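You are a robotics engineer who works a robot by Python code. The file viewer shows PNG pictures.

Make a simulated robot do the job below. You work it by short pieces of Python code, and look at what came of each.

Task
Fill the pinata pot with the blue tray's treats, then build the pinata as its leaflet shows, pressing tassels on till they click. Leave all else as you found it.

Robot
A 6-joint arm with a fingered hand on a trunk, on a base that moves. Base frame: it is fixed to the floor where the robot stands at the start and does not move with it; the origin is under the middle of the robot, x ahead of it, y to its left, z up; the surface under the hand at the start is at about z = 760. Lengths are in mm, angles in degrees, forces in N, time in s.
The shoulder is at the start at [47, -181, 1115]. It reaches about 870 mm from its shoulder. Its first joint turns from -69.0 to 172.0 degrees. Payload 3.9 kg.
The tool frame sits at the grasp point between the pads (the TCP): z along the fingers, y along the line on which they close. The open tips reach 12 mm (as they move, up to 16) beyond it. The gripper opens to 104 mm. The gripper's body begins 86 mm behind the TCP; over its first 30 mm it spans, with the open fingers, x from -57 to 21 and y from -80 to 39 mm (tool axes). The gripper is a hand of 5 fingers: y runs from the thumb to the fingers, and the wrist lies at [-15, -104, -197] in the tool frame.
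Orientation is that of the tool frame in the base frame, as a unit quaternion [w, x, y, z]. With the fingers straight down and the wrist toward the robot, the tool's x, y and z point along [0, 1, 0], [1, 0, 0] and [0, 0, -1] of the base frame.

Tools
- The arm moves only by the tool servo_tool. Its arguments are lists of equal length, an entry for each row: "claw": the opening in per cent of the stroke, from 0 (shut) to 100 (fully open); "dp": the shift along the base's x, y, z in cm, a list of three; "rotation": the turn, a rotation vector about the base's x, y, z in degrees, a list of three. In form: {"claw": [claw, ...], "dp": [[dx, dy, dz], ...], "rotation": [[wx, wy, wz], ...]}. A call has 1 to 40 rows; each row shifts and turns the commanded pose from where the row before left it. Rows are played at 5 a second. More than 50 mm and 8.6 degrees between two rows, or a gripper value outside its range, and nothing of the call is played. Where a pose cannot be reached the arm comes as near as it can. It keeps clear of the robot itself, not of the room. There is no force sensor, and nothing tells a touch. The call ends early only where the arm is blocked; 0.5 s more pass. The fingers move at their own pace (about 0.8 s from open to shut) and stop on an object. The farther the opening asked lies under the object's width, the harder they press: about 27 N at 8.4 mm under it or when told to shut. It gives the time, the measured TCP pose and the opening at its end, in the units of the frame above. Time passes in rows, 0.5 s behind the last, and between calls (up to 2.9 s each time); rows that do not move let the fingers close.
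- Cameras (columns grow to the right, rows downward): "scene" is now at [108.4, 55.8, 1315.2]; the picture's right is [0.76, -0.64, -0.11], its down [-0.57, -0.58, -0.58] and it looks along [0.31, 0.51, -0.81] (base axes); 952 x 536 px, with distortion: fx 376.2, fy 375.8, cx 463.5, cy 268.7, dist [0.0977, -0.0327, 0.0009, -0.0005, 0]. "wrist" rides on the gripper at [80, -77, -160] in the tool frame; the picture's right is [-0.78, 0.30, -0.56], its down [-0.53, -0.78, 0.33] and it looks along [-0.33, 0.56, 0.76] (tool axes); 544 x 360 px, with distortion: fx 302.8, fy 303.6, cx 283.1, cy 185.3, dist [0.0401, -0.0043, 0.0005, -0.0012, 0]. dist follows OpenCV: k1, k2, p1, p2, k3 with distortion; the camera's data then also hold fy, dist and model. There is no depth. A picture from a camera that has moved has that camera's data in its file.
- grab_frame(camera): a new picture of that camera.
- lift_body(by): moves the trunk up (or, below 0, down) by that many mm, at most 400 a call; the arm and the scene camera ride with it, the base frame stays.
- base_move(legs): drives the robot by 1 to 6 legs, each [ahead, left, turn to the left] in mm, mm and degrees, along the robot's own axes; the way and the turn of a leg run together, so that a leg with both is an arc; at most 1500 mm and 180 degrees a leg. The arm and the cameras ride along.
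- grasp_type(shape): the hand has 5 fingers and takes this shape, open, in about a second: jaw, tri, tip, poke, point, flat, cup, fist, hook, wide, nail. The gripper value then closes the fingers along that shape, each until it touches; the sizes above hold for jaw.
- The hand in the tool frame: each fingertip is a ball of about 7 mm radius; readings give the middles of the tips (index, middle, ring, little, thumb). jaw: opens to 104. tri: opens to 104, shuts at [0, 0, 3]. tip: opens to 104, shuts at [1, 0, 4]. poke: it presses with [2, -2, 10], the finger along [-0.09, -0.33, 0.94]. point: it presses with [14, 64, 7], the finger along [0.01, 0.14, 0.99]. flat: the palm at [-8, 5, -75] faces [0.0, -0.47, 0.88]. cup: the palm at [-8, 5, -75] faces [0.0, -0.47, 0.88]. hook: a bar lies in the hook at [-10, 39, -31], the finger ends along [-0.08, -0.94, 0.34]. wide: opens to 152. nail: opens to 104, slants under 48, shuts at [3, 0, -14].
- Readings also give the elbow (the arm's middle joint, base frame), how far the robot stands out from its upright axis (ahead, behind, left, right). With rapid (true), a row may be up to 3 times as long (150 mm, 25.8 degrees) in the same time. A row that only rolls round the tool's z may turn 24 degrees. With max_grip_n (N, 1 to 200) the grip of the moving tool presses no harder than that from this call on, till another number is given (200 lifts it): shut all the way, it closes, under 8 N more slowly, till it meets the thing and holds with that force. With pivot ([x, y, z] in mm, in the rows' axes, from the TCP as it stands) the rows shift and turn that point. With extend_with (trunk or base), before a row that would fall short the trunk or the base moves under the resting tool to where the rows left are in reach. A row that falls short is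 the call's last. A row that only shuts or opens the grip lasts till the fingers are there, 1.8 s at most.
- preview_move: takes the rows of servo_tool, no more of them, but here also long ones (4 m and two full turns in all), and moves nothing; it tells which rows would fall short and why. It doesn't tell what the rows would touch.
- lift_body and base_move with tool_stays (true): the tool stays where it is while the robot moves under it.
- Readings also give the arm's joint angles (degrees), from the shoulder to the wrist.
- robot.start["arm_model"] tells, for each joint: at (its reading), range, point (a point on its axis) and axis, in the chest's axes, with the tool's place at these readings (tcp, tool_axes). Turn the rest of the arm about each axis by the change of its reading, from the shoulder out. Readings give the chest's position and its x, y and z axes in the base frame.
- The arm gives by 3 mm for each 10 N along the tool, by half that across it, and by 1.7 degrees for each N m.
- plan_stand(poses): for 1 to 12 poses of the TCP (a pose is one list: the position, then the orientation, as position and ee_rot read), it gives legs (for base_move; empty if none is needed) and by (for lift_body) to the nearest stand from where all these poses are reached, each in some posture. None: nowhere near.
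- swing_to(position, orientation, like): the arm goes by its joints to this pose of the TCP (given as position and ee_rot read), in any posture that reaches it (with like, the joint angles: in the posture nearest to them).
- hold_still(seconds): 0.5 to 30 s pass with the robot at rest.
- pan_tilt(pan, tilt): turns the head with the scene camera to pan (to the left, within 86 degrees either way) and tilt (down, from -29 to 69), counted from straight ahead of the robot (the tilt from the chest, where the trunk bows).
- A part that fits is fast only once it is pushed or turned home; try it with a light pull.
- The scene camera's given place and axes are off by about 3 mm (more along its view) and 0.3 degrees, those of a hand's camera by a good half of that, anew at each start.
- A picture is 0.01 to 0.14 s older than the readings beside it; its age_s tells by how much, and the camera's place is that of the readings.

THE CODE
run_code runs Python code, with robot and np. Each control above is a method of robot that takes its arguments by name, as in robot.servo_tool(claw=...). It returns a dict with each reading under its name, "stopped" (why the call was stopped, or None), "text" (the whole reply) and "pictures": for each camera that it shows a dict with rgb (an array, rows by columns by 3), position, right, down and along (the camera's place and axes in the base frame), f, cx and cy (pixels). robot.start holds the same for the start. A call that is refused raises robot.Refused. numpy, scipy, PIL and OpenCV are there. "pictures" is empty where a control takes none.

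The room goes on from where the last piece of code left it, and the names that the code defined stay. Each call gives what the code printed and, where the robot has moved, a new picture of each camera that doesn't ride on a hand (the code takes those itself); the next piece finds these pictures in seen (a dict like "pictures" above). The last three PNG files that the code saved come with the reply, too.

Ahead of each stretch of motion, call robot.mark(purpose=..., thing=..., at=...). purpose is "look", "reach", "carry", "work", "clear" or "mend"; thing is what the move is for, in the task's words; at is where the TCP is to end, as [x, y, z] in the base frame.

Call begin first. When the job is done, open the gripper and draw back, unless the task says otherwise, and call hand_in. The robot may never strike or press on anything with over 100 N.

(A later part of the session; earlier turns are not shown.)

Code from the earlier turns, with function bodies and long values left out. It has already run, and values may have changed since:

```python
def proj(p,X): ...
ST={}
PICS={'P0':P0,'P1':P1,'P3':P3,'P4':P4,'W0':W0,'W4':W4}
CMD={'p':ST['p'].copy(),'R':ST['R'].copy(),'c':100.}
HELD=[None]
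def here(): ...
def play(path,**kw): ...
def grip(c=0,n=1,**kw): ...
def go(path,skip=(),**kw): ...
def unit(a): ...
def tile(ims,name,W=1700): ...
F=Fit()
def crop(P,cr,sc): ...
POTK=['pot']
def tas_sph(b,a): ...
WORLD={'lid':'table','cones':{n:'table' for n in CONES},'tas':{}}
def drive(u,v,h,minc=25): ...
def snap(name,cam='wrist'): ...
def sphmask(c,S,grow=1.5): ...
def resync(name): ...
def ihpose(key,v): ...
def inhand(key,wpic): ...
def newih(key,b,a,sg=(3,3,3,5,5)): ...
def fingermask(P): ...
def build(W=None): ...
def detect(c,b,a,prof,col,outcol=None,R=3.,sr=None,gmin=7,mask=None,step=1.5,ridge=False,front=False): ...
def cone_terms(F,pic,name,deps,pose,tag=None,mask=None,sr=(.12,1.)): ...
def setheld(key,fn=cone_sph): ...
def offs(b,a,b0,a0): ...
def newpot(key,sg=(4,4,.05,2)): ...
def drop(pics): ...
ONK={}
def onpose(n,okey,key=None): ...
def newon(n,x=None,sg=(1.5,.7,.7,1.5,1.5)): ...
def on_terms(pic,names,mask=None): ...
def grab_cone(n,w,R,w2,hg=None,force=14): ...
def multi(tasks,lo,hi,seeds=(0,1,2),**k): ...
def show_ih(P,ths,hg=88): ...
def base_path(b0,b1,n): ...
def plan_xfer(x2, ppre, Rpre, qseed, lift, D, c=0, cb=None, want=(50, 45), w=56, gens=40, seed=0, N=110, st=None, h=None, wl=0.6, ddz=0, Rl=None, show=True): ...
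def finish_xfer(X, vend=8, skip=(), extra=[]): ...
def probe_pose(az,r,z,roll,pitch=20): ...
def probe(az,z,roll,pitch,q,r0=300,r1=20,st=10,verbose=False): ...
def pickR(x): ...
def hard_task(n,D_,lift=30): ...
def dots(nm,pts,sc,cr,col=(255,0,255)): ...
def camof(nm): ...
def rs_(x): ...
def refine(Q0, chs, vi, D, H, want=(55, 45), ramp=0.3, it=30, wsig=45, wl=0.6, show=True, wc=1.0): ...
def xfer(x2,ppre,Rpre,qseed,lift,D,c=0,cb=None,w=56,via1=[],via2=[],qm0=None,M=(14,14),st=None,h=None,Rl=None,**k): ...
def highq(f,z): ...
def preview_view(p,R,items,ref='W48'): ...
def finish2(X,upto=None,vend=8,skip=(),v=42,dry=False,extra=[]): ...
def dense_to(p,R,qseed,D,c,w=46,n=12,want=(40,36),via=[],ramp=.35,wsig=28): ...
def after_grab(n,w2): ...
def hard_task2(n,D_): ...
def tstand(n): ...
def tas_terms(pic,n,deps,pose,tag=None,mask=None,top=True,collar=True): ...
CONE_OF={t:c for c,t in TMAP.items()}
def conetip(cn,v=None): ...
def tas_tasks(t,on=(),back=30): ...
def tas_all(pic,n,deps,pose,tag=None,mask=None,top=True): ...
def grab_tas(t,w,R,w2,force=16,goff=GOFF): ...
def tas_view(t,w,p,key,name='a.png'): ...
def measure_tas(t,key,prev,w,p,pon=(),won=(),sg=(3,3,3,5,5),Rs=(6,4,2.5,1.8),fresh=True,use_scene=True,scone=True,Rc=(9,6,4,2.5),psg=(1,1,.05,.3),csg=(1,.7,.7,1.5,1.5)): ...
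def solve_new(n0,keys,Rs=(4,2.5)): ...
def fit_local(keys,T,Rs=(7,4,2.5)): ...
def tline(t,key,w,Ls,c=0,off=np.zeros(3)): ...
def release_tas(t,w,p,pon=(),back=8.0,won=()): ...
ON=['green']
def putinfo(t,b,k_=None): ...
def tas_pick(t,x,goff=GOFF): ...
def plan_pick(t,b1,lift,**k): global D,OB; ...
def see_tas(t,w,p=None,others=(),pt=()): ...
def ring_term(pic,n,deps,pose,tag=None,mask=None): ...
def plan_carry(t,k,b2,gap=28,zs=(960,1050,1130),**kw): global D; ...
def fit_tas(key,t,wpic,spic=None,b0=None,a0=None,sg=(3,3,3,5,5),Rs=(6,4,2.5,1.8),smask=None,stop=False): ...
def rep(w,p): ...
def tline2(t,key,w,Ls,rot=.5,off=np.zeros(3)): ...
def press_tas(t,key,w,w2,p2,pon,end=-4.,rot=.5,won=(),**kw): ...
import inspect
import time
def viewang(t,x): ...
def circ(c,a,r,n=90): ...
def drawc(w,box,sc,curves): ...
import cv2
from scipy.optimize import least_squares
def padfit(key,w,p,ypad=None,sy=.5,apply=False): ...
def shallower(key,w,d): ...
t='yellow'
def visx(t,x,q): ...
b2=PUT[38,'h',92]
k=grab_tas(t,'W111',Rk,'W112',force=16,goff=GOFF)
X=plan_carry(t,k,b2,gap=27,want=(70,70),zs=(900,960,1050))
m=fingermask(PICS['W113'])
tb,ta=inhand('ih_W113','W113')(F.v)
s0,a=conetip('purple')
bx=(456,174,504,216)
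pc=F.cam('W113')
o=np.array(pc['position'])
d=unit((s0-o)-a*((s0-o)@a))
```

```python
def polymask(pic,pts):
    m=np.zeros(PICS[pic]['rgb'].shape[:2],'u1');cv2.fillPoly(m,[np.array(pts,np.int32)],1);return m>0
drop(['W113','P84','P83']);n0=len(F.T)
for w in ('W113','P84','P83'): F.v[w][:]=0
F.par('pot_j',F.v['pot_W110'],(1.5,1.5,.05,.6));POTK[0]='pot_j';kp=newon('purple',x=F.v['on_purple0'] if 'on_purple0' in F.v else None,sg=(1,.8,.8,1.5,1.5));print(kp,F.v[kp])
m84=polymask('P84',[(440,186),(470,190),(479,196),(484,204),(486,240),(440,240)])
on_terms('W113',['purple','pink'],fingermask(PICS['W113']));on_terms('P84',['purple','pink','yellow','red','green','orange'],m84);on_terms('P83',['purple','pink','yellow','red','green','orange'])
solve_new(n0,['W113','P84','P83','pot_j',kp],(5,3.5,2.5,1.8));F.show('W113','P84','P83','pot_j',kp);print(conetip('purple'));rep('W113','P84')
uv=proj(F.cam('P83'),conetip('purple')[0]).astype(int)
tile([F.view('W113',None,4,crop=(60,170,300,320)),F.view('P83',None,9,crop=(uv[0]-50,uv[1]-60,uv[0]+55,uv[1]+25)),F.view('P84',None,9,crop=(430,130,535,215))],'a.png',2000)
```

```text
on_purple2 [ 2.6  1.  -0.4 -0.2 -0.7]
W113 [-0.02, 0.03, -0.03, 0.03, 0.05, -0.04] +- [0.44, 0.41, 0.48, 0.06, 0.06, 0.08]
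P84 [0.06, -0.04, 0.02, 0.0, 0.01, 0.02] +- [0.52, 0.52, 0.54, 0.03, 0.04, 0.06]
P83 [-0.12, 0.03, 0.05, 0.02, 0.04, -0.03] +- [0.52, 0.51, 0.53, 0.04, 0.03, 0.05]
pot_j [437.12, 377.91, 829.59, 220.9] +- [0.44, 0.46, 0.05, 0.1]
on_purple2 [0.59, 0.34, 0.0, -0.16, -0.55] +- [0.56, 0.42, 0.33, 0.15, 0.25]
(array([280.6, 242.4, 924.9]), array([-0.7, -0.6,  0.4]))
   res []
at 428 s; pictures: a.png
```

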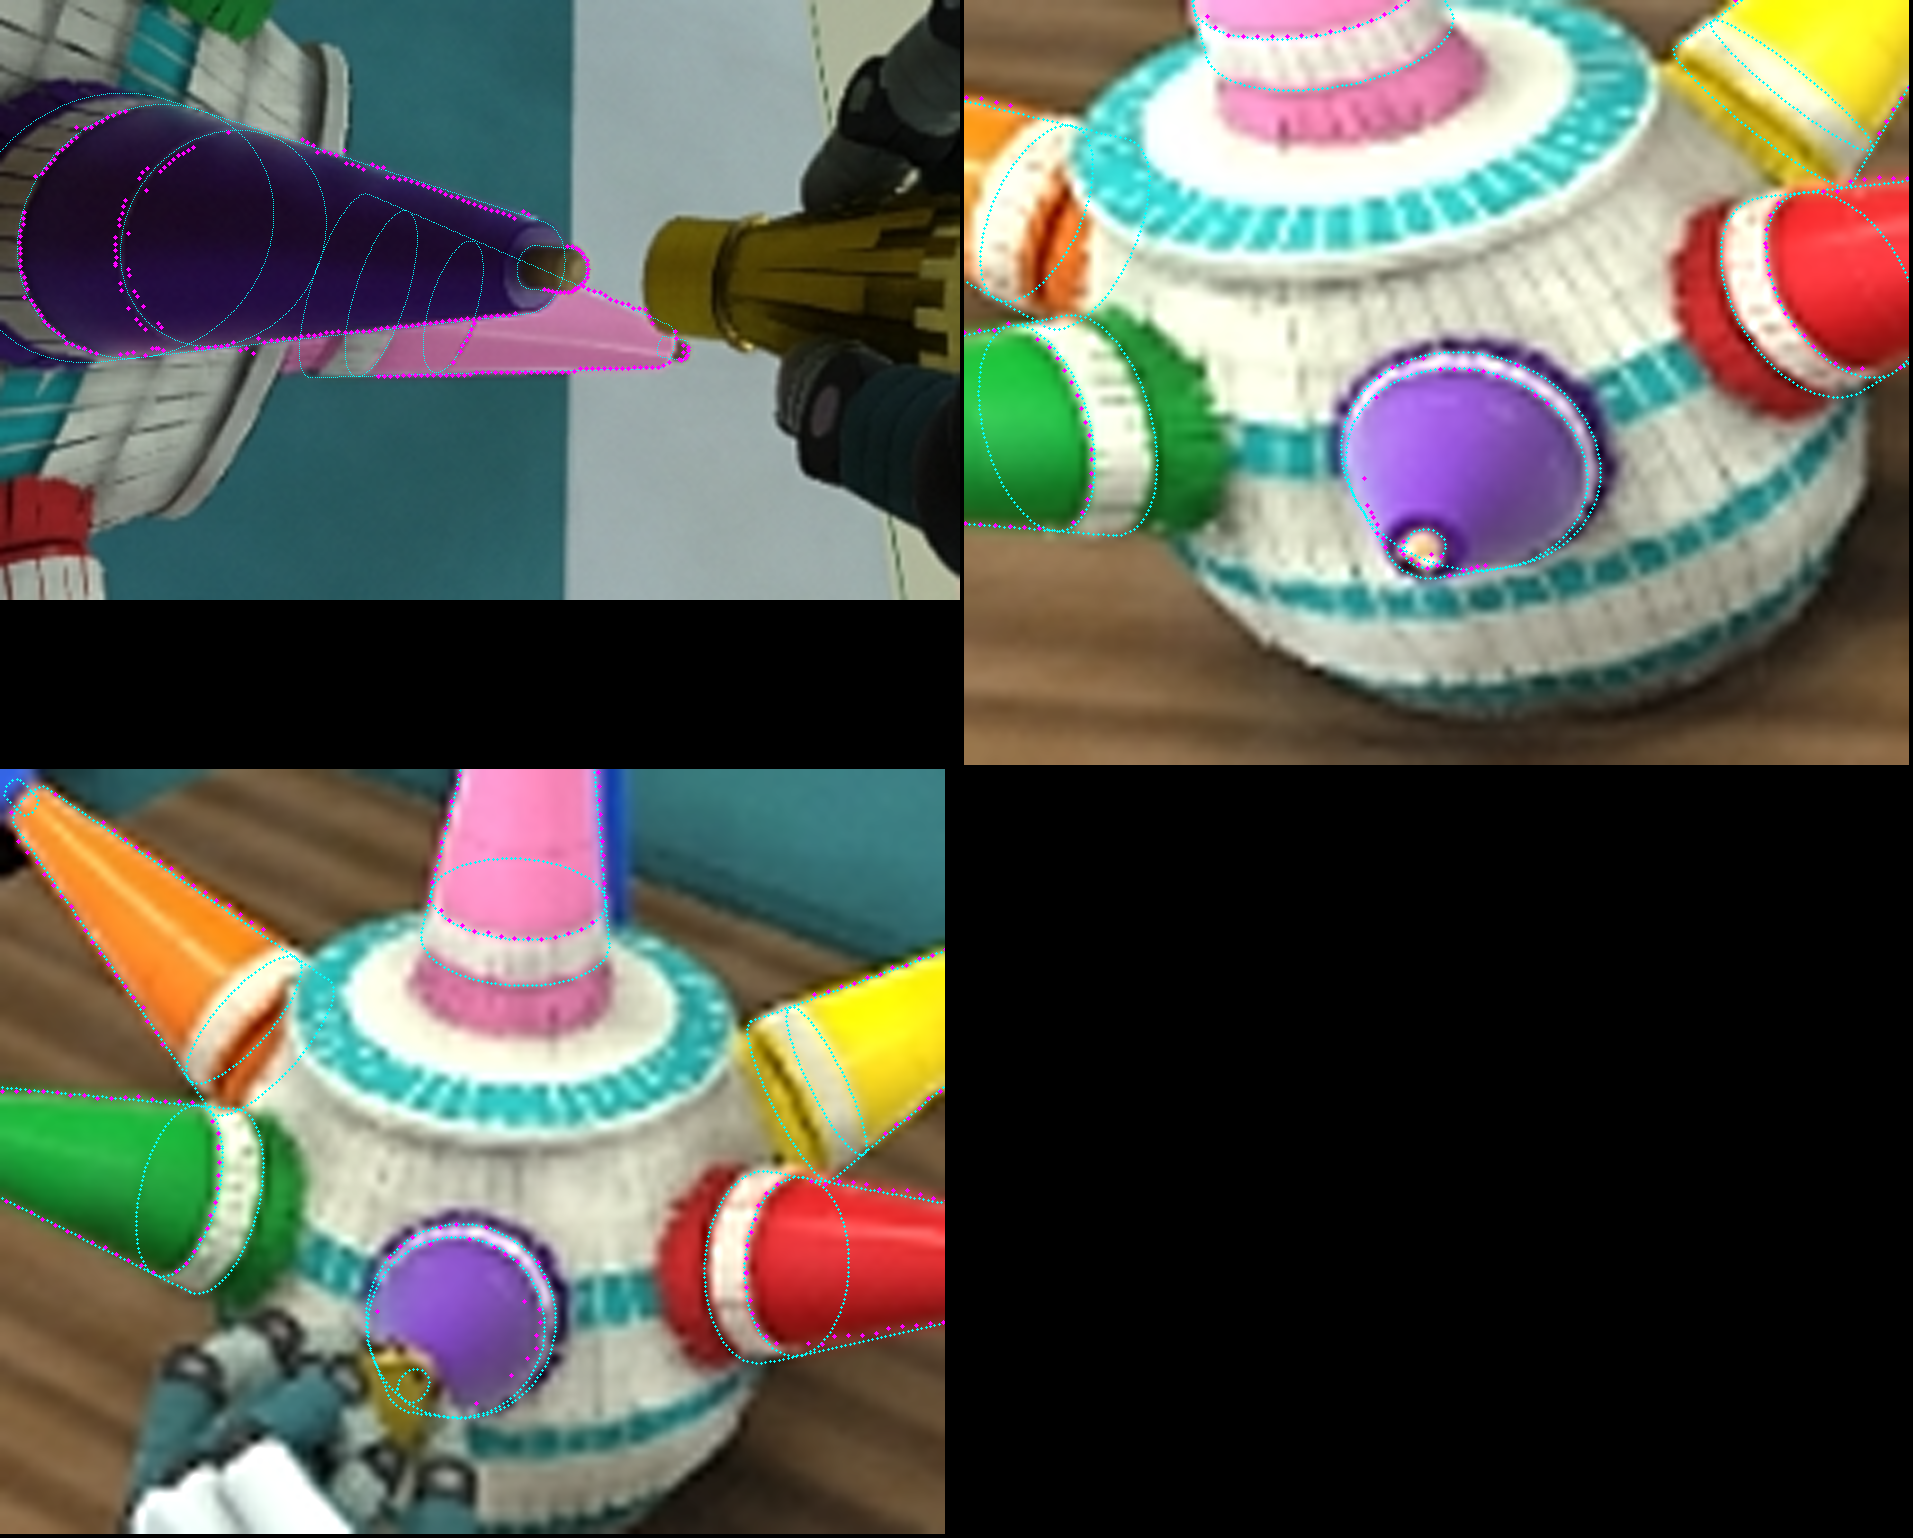

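```python
RP=np.array([(1192,640),(1195,560),(1215,465),(1255,395),(1350,338),(1205,750),(1245,825),(1305,877)])/17.-.5+np.array([170,205])
def ringres(key,w,v,pts):
    tb,ta=inhand(key,w)(v);E=proj(F.cam(w),circ(tb+ta*15.1,ta,10.4,240));c=E.mean(0);out=[]
    for u in pts:
        i=np.argmin(np.linalg.norm(E[:-1]-u,axis=1));tg=E[(i+1)%239]-E[i-1 if i else -2];n=unit(np.array([tg[1],-tg[0]]));n*=np.sign(n@(E[i]-c));out.append((u-E[i])@n)
    return np.array(out)
def yfit(key,prev,w,p,pts,smask,use_scene=True,sbias=0.15):
    newih(key,*ihpose(prev,F.v),(4,4,4,6,6));n1=len(F.T);tas_terms(w,t,[key],inhand(key,w),'held',mask=fingermask(PICS[w]),top=False)
    if use_scene: tas_terms(p,t,[key,w],inhand(key,w),'held',mask=smask,top=False)
    T=F.T[n1:]
    for R_ in (3,2,1.6):
        F.detect(R_,T);TT=[t_ for t_ in T if t_['E'] is not None]
        def res(x):
            v=dict(F.v);v[key]=x[:5];out=[ringres(key,w,v,pts)/.4]
            for i,t_ in enumerate(TT): r=F.res(t_,v)-x[5+i];out+=[r/(t_['sig']*np.sqrt(max(2.,len(r)/25))),[x[5+i]/.25]]
            out.append((x[:5]-F.m[key])/np.array([5,5,5,6,6]));return np.concatenate(out)
        s=least_squares(res,np.r_[F.v[key],np.zeros(len(TT))],loss='soft_l1',f_scale=1.5,diff_step=None,x_scale=1.,jac='3-point');F.v[key]=s.x[:5].copy()
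    b,a=ihpose(key,F.v);print(key,'base',b,'tilt',np.degrees(np.arctan2(-a[0],-a[2])).round(1),np.degrees(np.arcsin(a[1])).round(1),'pads',b+a*((np.array([0,0,3.2])-b)@a),'bias',s.x[5:].round(2).tolist(),[len(F.res(t_,F.v)) for t_ in TT],'ring',ringres(key,w,F.v,pts).round(2).tolist(),'sd',np.sqrt(np.diag(np.linalg.inv(s.jac.T@s.jac)))[:5].round(2).tolist())
    print('   ',offs(*inhand(key,w)(F.v),*conetip(CONE_OF[t])));setheld(key,tas_sph)
sm=~polymask('P84',[(471,190),(481,190),(481,198),(477,197),(473,196)])
yfit('ih_W113b','ih_W113','W113','P84',RP,sm,use_scene=False)
yfit('ih_W113c','ih_W113','W113','P84',RP,sm)
tb,ta=inhand('ih_W113c','W113')(F.v);s0,a=conetip('purple');bx=(456,174,504,216)
tile([drawc('W113',(170,205,280,268),9,[(circ(tb,ta,9.9),(0,255,0)),(circ(tb+ta*15.1,ta,10.4),(0,255,255)),(circ(s0,a,8.1),(255,0,0)),(circ(s0+a*10,a,3.8),(255,0,0))]),drawc('P84',bx,20,[(circ(tb,ta,9.9),(0,255,0)),(circ(tb+ta*15.1,ta,10.4),(0,255,255)),(circ(s0,a,8.1),(255,0,0))])],'a.png',2000)
```

```text
ih_W113b base [18.8  0.6 31.9] tilt 33.5 2.9 pads [-0.1  2.4  3.4] bias [-0.04] [60] ring [-0.1, 0.06, 0.26, -0.03, -0.47, -0.07, -0.46, 0.15] sd [0.74, 0.94, 2.35, 0.83, 1.09]
    along 27.7 side 1.5 vert 5.2 | tilt side 2.2 vert 1.8
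ih_W113c base [19.7 -0.4 29.2] tilt 33.5 2.7 pads [1.8 1.1 2.1] bias [0.18, 0.12] [61, 7] ring [-0.08, 0.09, 0.28, -0.04, -0.72, -0.08, -0.53, -0.05] sd [0.38, 0.44, 1.07, 0.81, 1.03]
    along 29.4 side 1.3 vert 2.7 | tilt side 2.0 vert 1.7
at 428 s; pictures: a.png
```

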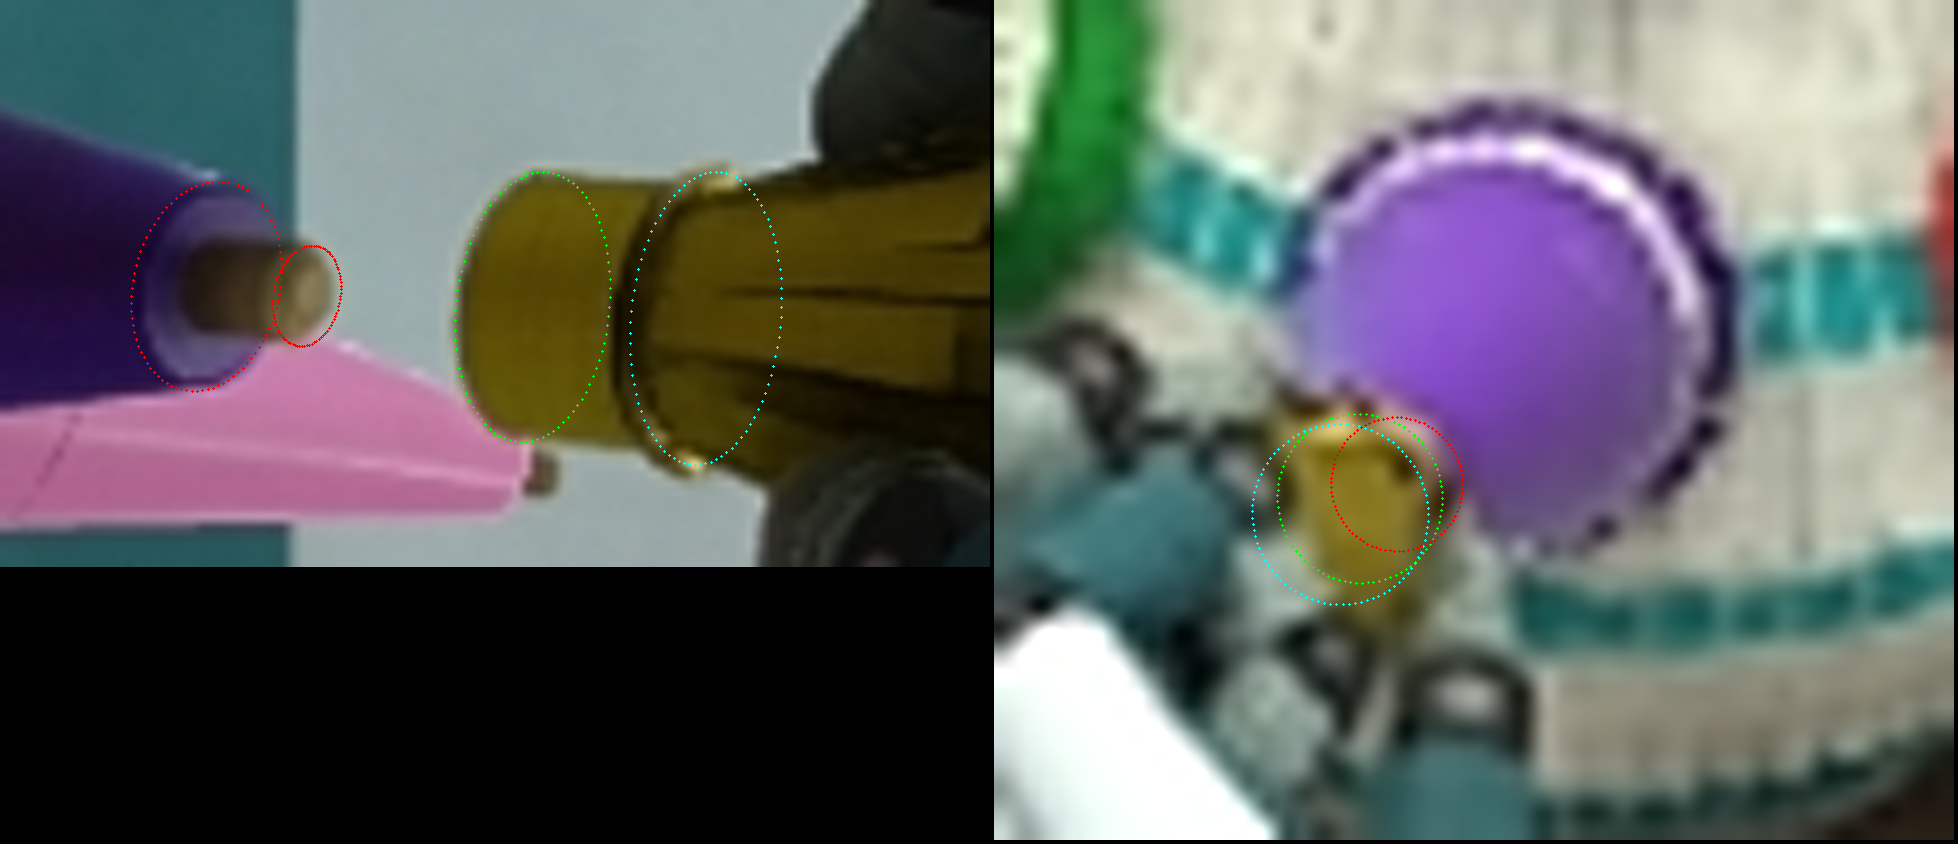

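```python
resync('W113');go(tline(t,'ih_W113c','W113',[24,19,16,15]),('cone_purple',));snap('W114');snap('P85','scene')
n0=len(F.T);m85=polymask('P85',[(440,184),(470,188),(481,194),(487,202),(488,240),(440,240)])
on_terms('W114',['purple','pink'],fingermask(PICS['W114']));on_terms('P85',['purple','pink','yellow','red','green','orange'],m85);solve_new(n0,['W114','P85'],(4,2.5,1.8));F.show('W114','P85')
yfit('ih_W114b','ih_W113c','W114','P85',RP,sm,use_scene=False)
sm=~polymask('P85',[(472,189),(483,189),(483,198),(478,197),(474,195)])
yfit('ih_W114','ih_W113c','W114','P85',RP,sm)
tb,ta=inhand('ih_W114','W114')(F.v);s0,a=conetip('purple')
tile([drawc('W114',(170,205,280,268),9,[(circ(tb,ta,9.9),(0,255,0)),(circ(tb+ta*15.1,ta,10.4),(0,255,255)),(circ(s0,a,8.1),(255,0,0)),(circ(s0+a*10,a,3.8),(255,0,0))]),drawc('P85',bx,20,[(circ(tb,ta,9.9),(0,255,0)),(circ(tb+ta*15.1,ta,10.4),(0,255,255)),(circ(s0,a,8.1),(255,0,0))])],'a.png',2000)
```

```text
true tcp [236.6 205.7 954.9] cmd [235.9 205.4 955. ] [0.  0.3 0.1]
rows 4 ikerr 0.1 at 2 margin 42.0 at 3 maxdq 10.0 qend [   3.   49.    0.   56. -116.  -39.   90.] 
  near []
t 429.4 p [244.7 212.7 945.6] err [-2.3  1.4  0.1] [-0.1 -0.3 -0.1] w 16.4 q [   2.   49.    0.   58. -114.  -39.   88.] stopped None
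W114 [-0.32, -0.05, -0.42, 0.02, 0.02, -0.04] +- [0.4, 0.23, 0.43, 0.05, 0.06, 0.07]
P85 [0.03, -0.05, 0.03, -0.0, 0.01, 0.02] +- [0.52, 0.52, 0.54, 0.03, 0.04, 0.06]
ih_W114b base [17.8 -0.8 33.1] tilt 31.5 1.5 pads [-0.4  0.1  3.4] bias [0.06] [61] ring [-0.15, 0.04, 0.33, 0.17, -0.32, -0.07, -0.36, 0.18] sd [0.78, 0.98, 2.44, 0.74, 1.07]
    along 13.4 side 0.7 vert 2.7 | tilt side -0.3 vert -2.4
ih_W114 base [18.6 -1.8 30.9] tilt 31.4 1.5 pads [ 1.2 -0.9  2.4] bias [0.22, -0.01] [61, 7] ring [-0.13, 0.05, 0.32, 0.12, -0.51, -0.07, -0.4, 0.01] sd [0.35, 0.38, 0.92, 0.74, 1.02]
    along 14.8 side 0.4 vert 0.5 | tilt side -0.3 vert -2.4
at 429 s; pictures: scene, a.png
```

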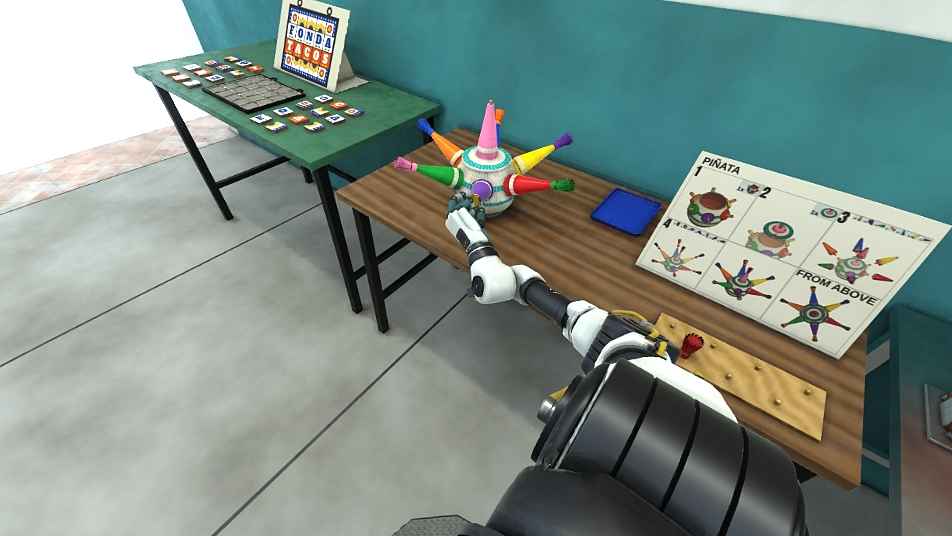

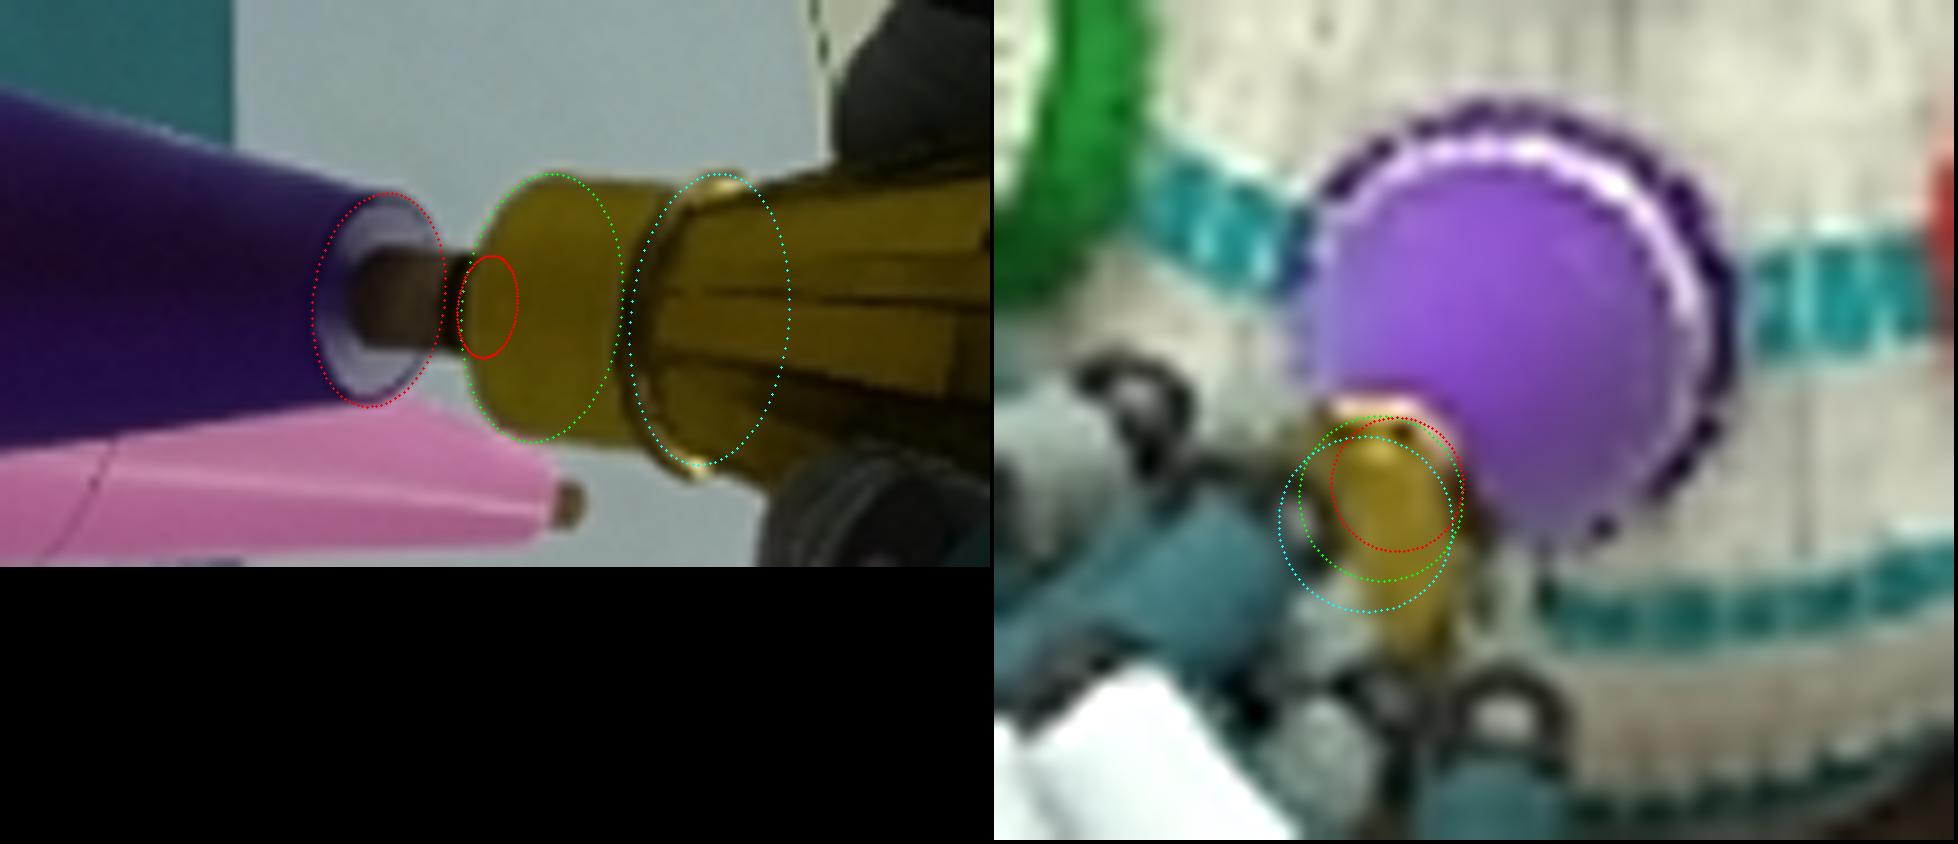

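```python
for p_,ik,w in (('P84','ih_W113c','W113'),('P85','ih_W114','W114')):
    rgb=PICS[p_]['rgb'].astype(float);Y=rgb@[.299,.587,.114];tb,ta=inhand(ik,w)(F.v);E=proj(F.cam(p_),circ(tb,ta,9.9,200));print(p_,'model centre',E.mean(0).round(2).tolist(),'top',E[:,1].min().round(2),'right',E[:,0].max().round(2))
    print('cols',list(range(470,483)))
    for r_ in range(190,201): print(r_,Y[r_,470:483].round().astype(int).tolist())
```

```text
P84 model centre [473.78, 198.44] top 194.2 right 477.93
cols [470, 471, 472, 473, 474, 475, 476, 477, 478, 479, 480, 481, 482]
190 [152, 127, 139, 131, 125, 121, 120, 118, 114, 113, 111, 107, 103]
191 [168, 139, 140, 133, 127, 122, 116, 115, 111, 110, 105, 104, 102]
192 [148, 140, 149, 136, 126, 117, 114, 110, 108, 105, 102, 100, 96]
193 [74, 113, 141, 92, 126, 117, 108, 105, 103, 101, 98, 96, 94]
194 [82, 45, 71, 142, 58, 148, 129, 95, 95, 96, 95, 92, 88]
195 [117, 133, 183, 195, 136, 150, 178, 160, 92, 85, 88, 88, 86]
196 [103, 117, 101, 100, 99, 80, 91, 137, 100, 80, 85, 86, 86]
197 [64, 122, 105, 110, 112, 112, 41, 98, 90, 75, 83, 84, 85]
198 [47, 106, 120, 115, 111, 116, 102, 98, 47, 76, 81, 85, 86]
199 [54, 109, 116, 117, 114, 115, 113, 74, 47, 118, 80, 90, 91]
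200 [106, 129, 109, 119, 116, 116, 107, 80, 91, 135, 99, 90, 97]
P85 model centre [474.82, 198.45] top 194.33 right 478.93
cols [470, 471, 472, 473, 474, 475, 476, 477, 478, 479, 480, 481, 482]
190 [152, 122, 139, 132, 127, 122, 119, 119, 116, 113, 110, 105, 104]
191 [172, 136, 139, 128, 123, 119, 115, 114, 111, 109, 106, 103, 99]
192 [155, 121, 143, 124, 116, 112, 109, 106, 104, 104, 101, 99, 97]
193 [165, 151, 145, 122, 106, 96, 96, 94, 97, 98, 98, 96, 94]
194 [161, 143, 93, 198, 197, 210, 229, 147, 83, 90, 92, 90, 88]
195 [110, 108, 80, 59, 97, 119, 51, 177, 143, 86, 85, 87, 86]
196 [93, 98, 93, 93, 134, 170, 111, 118, 152, 88, 80, 84, 83]
197 [50, 73, 95, 89, 102, 115, 119, 121, 92, 61, 84, 83, 86]
198 [44, 42, 66, 92, 105, 110, 110, 118, 74, 34, 88, 88, 86]
199 [88, 107, 39, 96, 111, 110, 114, 119, 86, 44, 49, 81, 92]
200 [80, 118, 52, 75, 117, 115, 113, 112, 95, 44, 41, 73, 95]
at 429 s; pictures: none, as the robot has not moved
```

```python
shallower('ih_W114','W114',-0.9)
resync('W114');s0,a=conetip('purple');pth=tline2(t,'ih_W114','W114',[12.5,10.5,8.5,6,3,0,-2.5,-4.5],.4)
robot.mark(purpose='work',thing='yellow tassel',at=pth[-1][0].tolist());go(pth,('cone_purple',));snap('W115');snap('P86','scene');print(ST['r']['fingertips'],'err along',((ST['p']-CMD['p'])@a).round(1))
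def ymeas(w,p,prev,csg=(1,.7,.7,1.5,1.5),psg=(1,1,.05,.3)):
    n0=len(F.T);newpot('pot_'+w,psg);kp=newon('purple',sg=csg);m=polymask(p,[(440,184),(470,187),(483,193),(489,202),(490,240),(440,240)])
    on_terms(w,['purple','pink'],fingermask(PICS[w]));on_terms(p,['purple','pink','yellow','red','green','orange'],m);solve_new(n0,[w,p,POTK[0],kp],(6,4,2.5,1.8));F.show(w,p,POTK[0],kp)
    yfit('ih_'+w,prev,w,p,RP,None,use_scene=False);return F.view(w,None,6,crop=(60,190,330,300))
tile([ymeas('W115','P86','ih_W114'),crop(PICS['W115'],(60,190,330,300),6)],'a.png',2000)
```

```text
along 14.3 side 0.5 vert 1.3 | tilt side -0.3 vert -2.4
true tcp [244.8 212.5 945. ] cmd [247.  211.3 945.5] [-0.1 -0.2 -0.1]
rows 8 ikerr 0.1 at 5 margin 37.0 at 7 maxdq 1.0 qend [   8.   48.    0.   51. -122.  -38.   95.] 
  near []
t 431.4 p [256.  220.9 940.6] err [-1.7 -2.3  3.9] [ 0.2 -0.4  0.2] w 16.9 q [   6.   48.    0.   53. -120.  -38.   93.] stopped None
[[7.9, 13.5, 2.6], [-9.8, 15.0, 4.0], [-25.3, -5.0, -65.6], [-36.7, -5.9, -70.8], [-0.8, -16.0, 2.8]] err along 4.2
W115 [0.09, -0.03, -0.16, 0.04, -0.01, -0.03] +- [0.44, 0.43, 0.5, 0.06, 0.06, 0.08]
P86 [0.01, -0.04, 0.07, -0.0, 0.02, 0.0] +- [0.52, 0.52, 0.54, 0.03, 0.04, 0.07]
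pot_W115 [436.98, 377.9, 829.59, 220.82] +- [0.56, 0.57, 0.05, 0.13]
on_purple3 [0.11, 0.33, 0.96, -0.74, -2.29] +- [0.72, 0.49, 0.48, 0.21, 0.58]
ih_W115 base [18.4 -0.7 32. ] tilt 27.7 3.6 pads [2.6 1.5 2. ] bias [0.06] [60] ring [-0.07, -0.01, 0.22, 0.16, 0.2, 0.18, -0.13, -0.29] sd [0.77, 0.93, 2.37, 0.77, 1.0]
    along -0.2 side 0.8 vert 5.7 | tilt side 3.5 vert -2.9
at 431 s; pictures: scene, a.png
```

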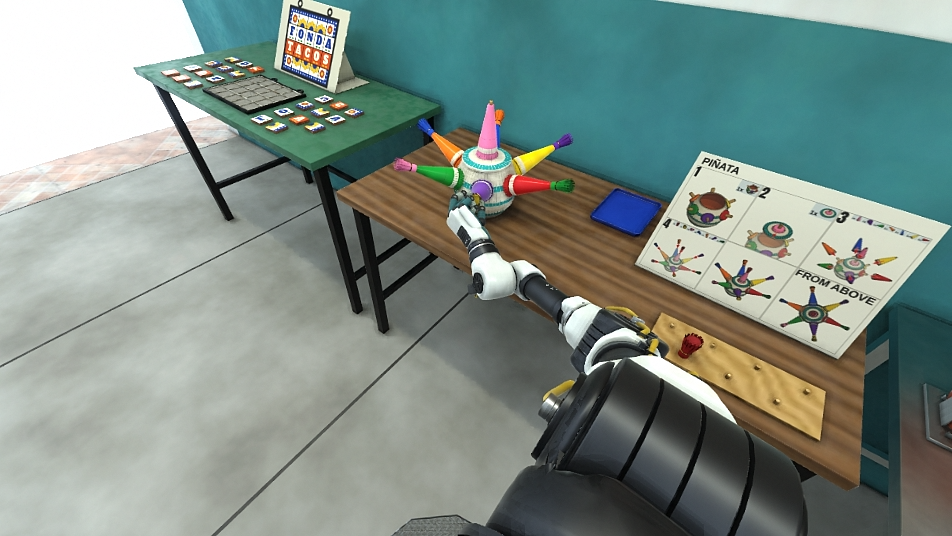

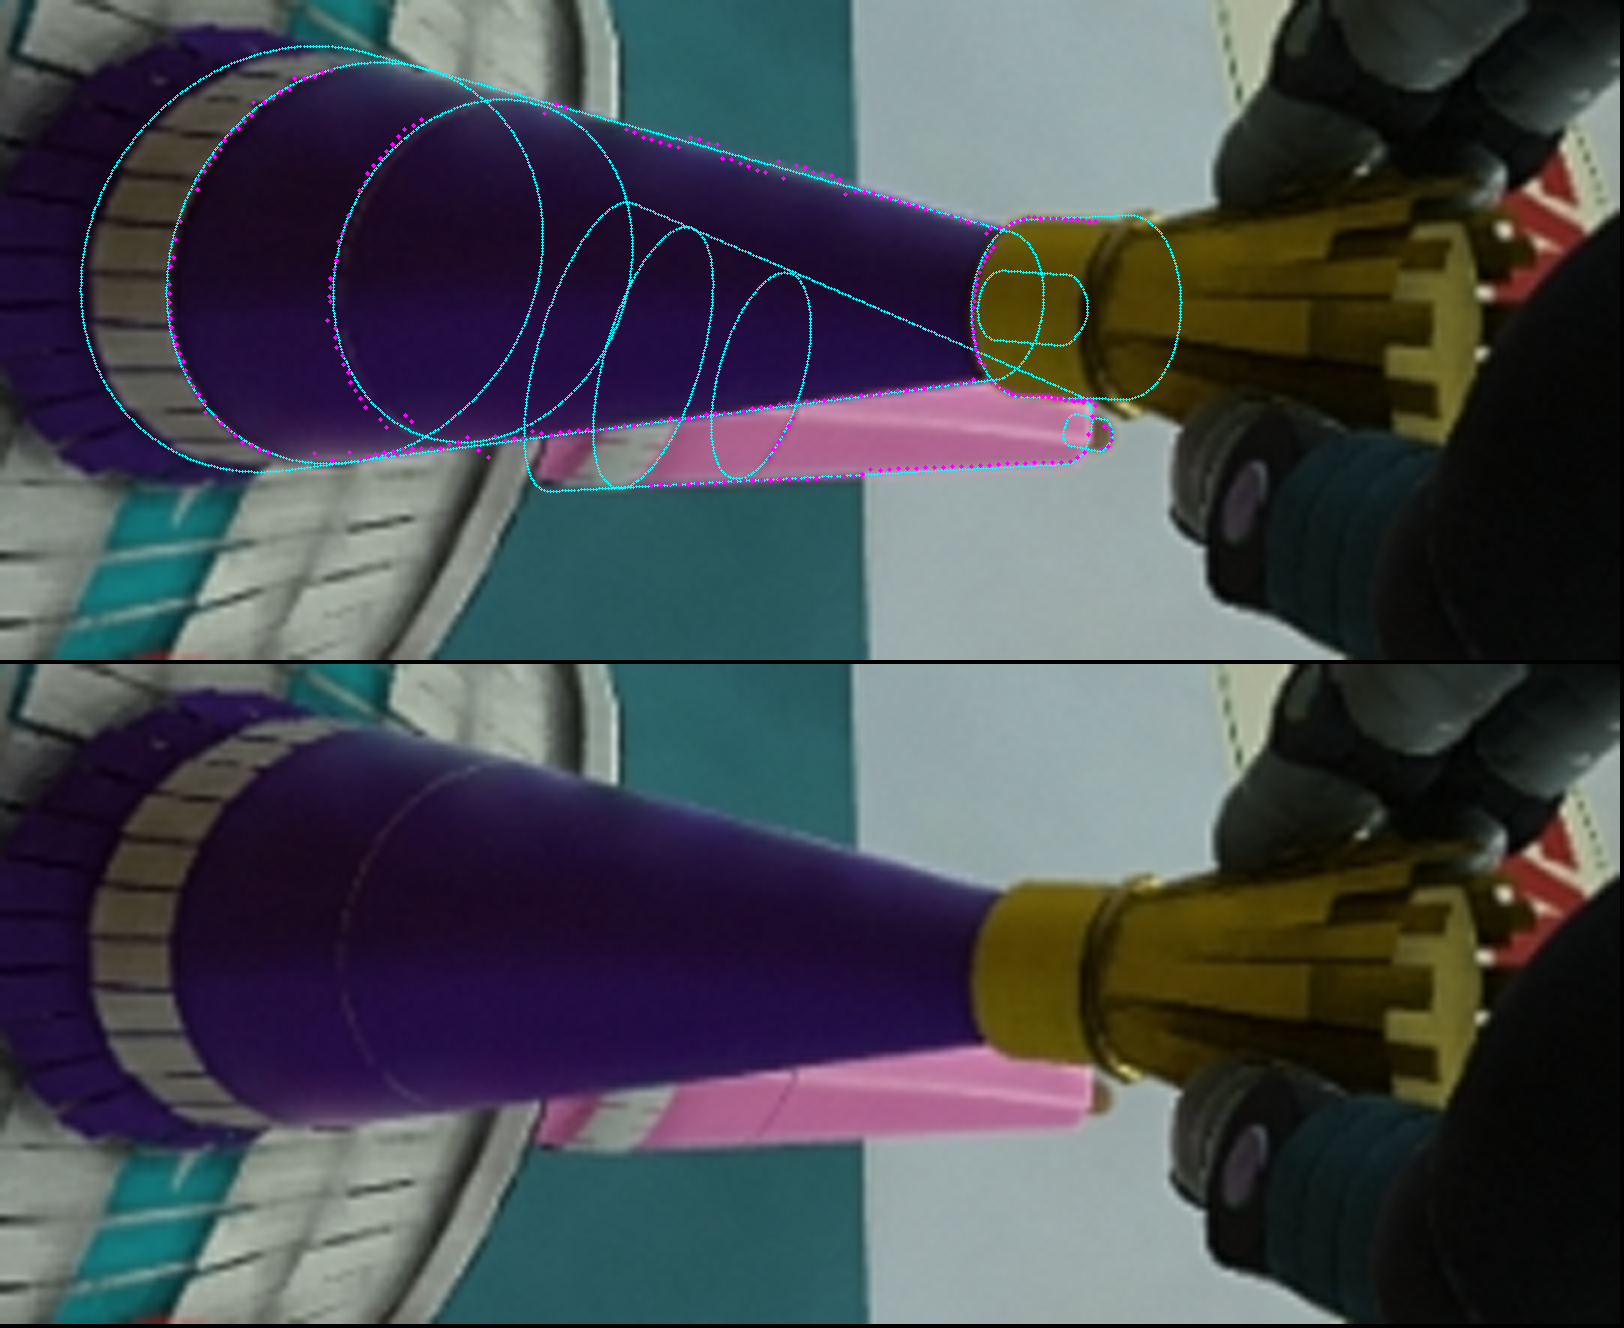

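```python
ONK['purple']='on_purple2';POTK[0]='pot_j';h=here();s0,a=conetip('purple')
play([(h[0]+a*5.5,h[1],0),(h[0]+a*10,h[1],0)]);snap('W116');snap('P87','scene');print('err along',((ST['p']-CMD['p'])@a).round(1))
tile([crop(PICS[w],(40,190,300,300),7) for w in ('W115','W116')],'a.png',2000)
for w in ('W115','W116'):
    Y=PICS[w]['rgb'].astype(float)@[.299,.587,.114];print(w,Y[238:244,212:228].mean(0).round().astype(int).tolist())
```

```text
t 432.3 p [252.  216.3 943. ] err [ 1.1 -1.   2.2] [-0.1 -0.1  0.2] w 16.6 q [   4.   49.    0.   56. -116.  -38.   90.] stopped None
err along 0.7
W115 [20, 20, 20, 20, 20, 19, 19, 19, 17, 25, 53, 66, 65, 66, 66, 65]
W116 [18, 17, 17, 18, 17, 16, 16, 15, 15, 36, 62, 60, 60, 60, 60, 60]
at 432 s; pictures: scene, a.png
```

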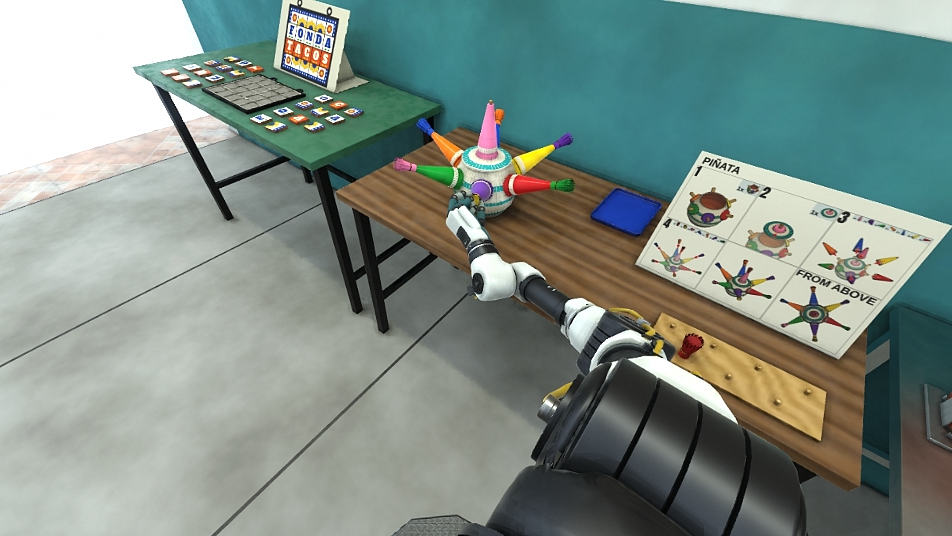

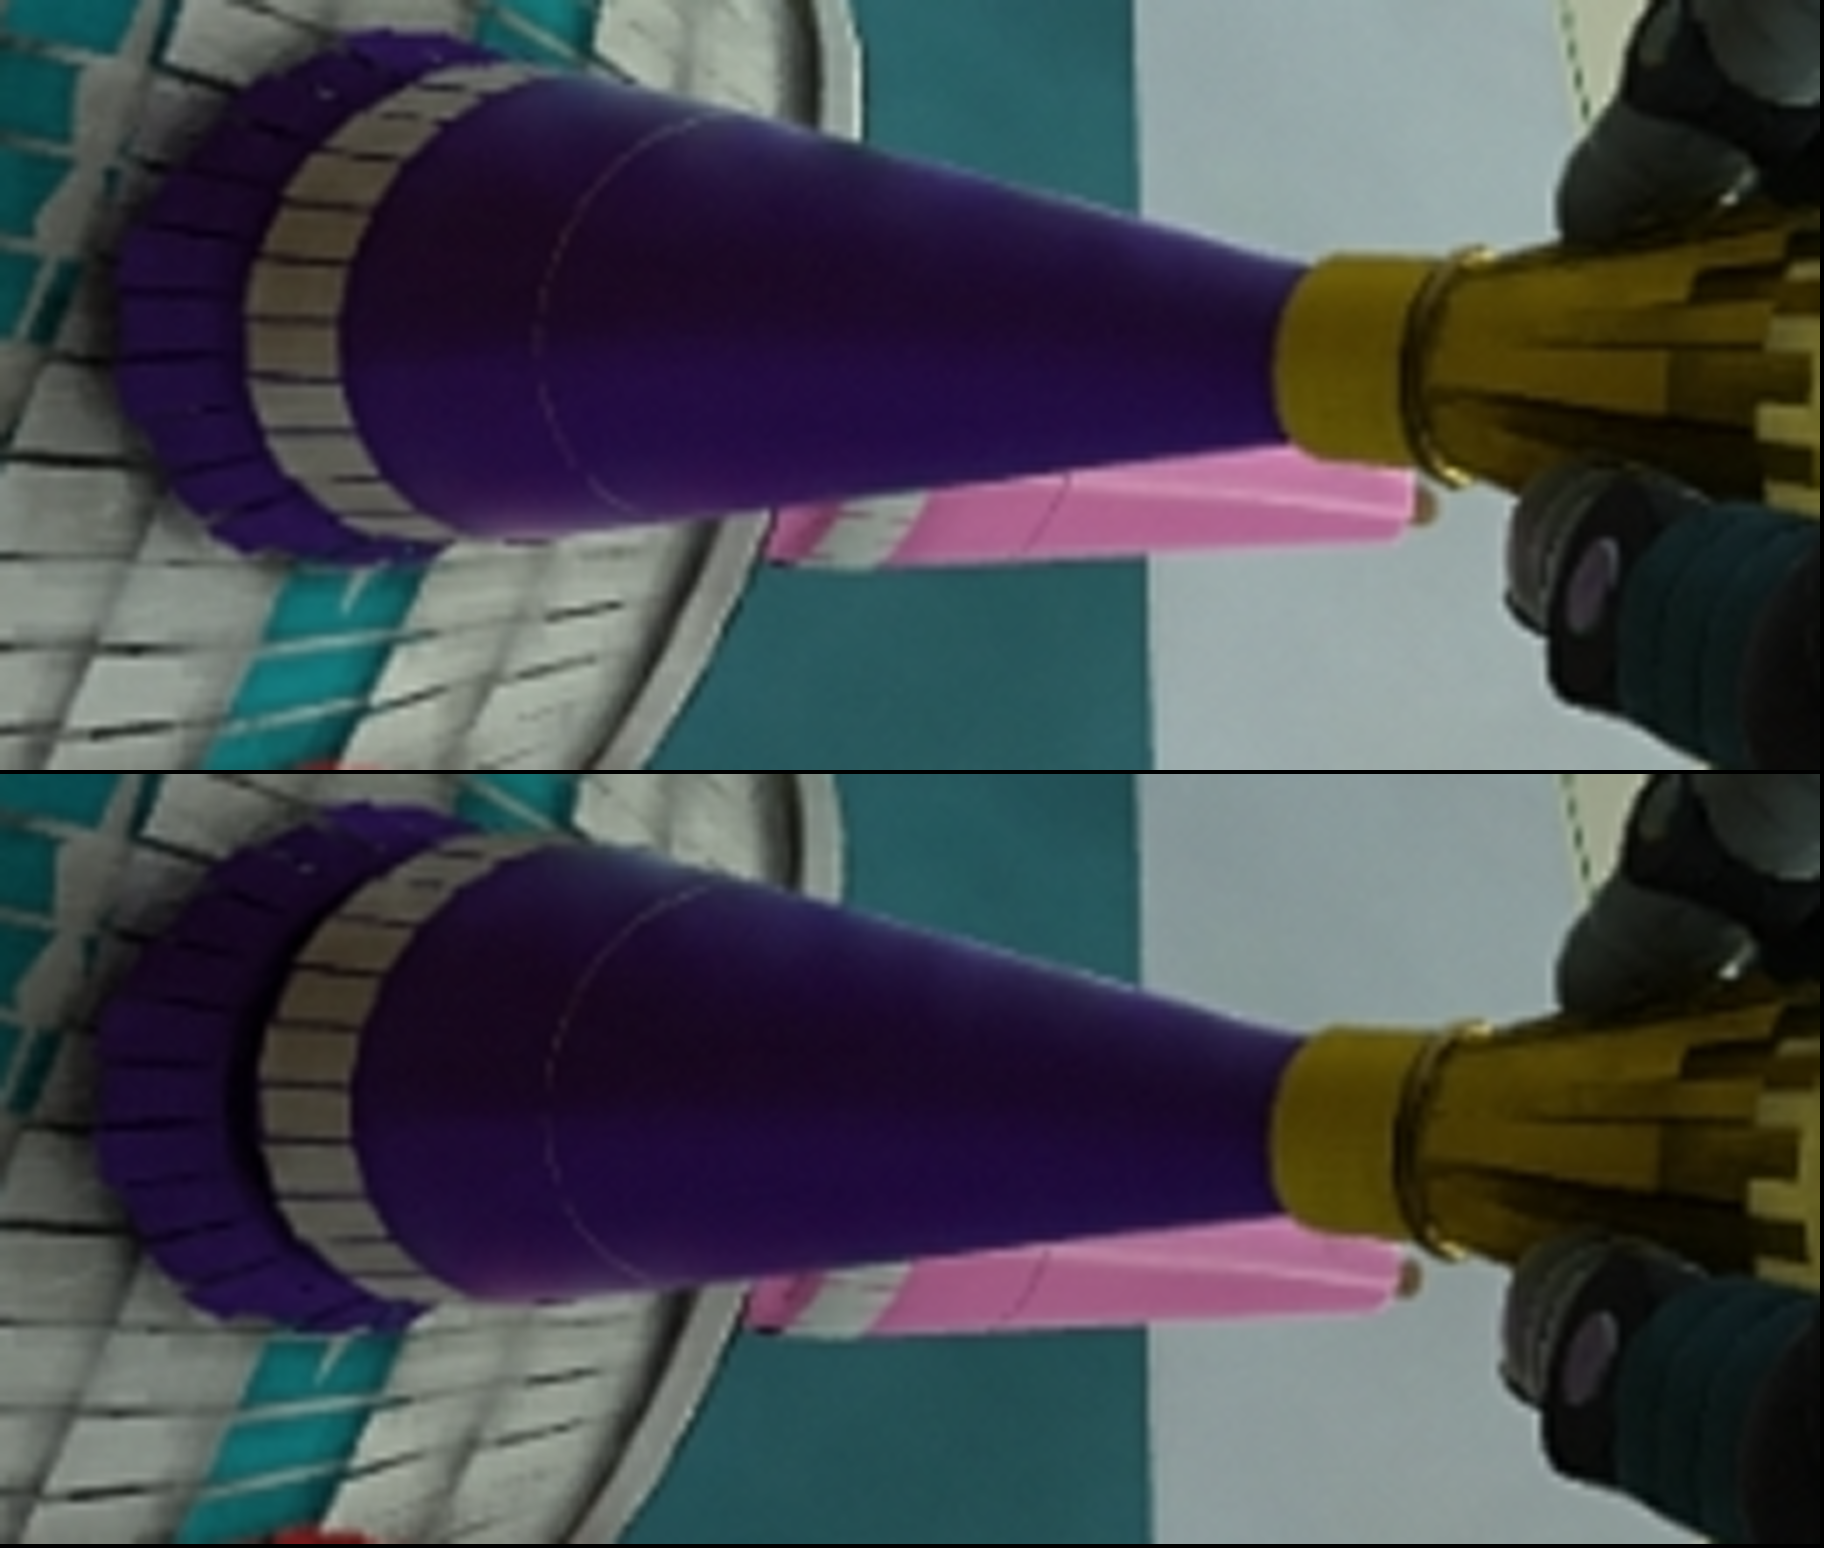

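```python
h=here();play([(h[0]-a*5.2,h[1],0),(h[0]-a*9.5,h[1],0)]);print('err along',((ST['p']-CMD['p'])@a).round(1))
robot.mark(purpose='clear',thing='yellow tassel',at=(CMD['p']+a*35).tolist());grip(48);snap('W117');snap('P88','scene');HELD[0]=None;WORLD['tas'][t]='on';ON.append(t);OB=build()
tile([crop(PICS['W117'],(30,180,330,310),6)],'a.png',2000)
t='red';tk=tas_tasks(t,ON,back=30);t0=time.time();PUT={}
for th in (30,40):
    print('==',th);b=multi([tk[1]],[-600,-400,45,110,th,0,-180],[24,800,115,110,th,0,180],seeds=(0,1),ref=(np.array([-400,-200,72,110.]),np.array([15,46,0,48,0,-60,30.])),wq=0.01,wd=0.005,pen=lambda x:0.25*max(0,40-viewang(t,x)));putinfo(t,b);PUT[th]=b
print(time.time()-t0)
```

```text
t 433.1 p [256.4 220.5 939.4] err [-1.  -2.4  2.5] [ 0.2 -0.2  0.1] w 15.8 q [   6.   48.    0.   53. -120.  -38.   93.] stopped None
err along 3.2
t 434.7 p [258.4 223.1 937.9] err [1.  0.2 1. ] [ 0.1 -0.2  0.1] w 50.2 q [   6.   48.    0.   52. -120.  -38.   93.] stopped None
== 30
  alts [([-299, -38, 88, 110, 30, 0, 57], np.float64(28.5))]
x [-255.0, -96.0, 87.0, 110.0, 30.0, 0.0, 61.0] score 28.5
     q [64, 31, 0, 49, -12, -80, -11] margin,arm,hand (35.0, 90.0, 28.0)
     q [68, 30, 0, 47, -14, -81, -13] margin,arm,hand (33.0, 90.0, 53.0)
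   vis [-30, -16, -15, -12] pan -48 tilt 26 dist 851 angle between views 41
== 40
  alts [([-277, -77, 90, 110, 40, 0, 61], np.float64(28.6))]
x [-285.0, -58.0, 86.0, 110.0, 40.0, 0.0, 61.0] score 28.6
     q [59, 33, 0, 51, -17, -76, -15] margin,arm,hand (37.0, 90.0, 28.0)
     q [64, 33, 0, 49, -19, -78, -17] margin,arm,hand (35.0, 90.0, 52.0)
   vis [-9, 2, 5, 9] pan -51 tilt 26 dist 862 angle between views 41
40.65224623680115
at 435 s; pictures: scene, a.png
```

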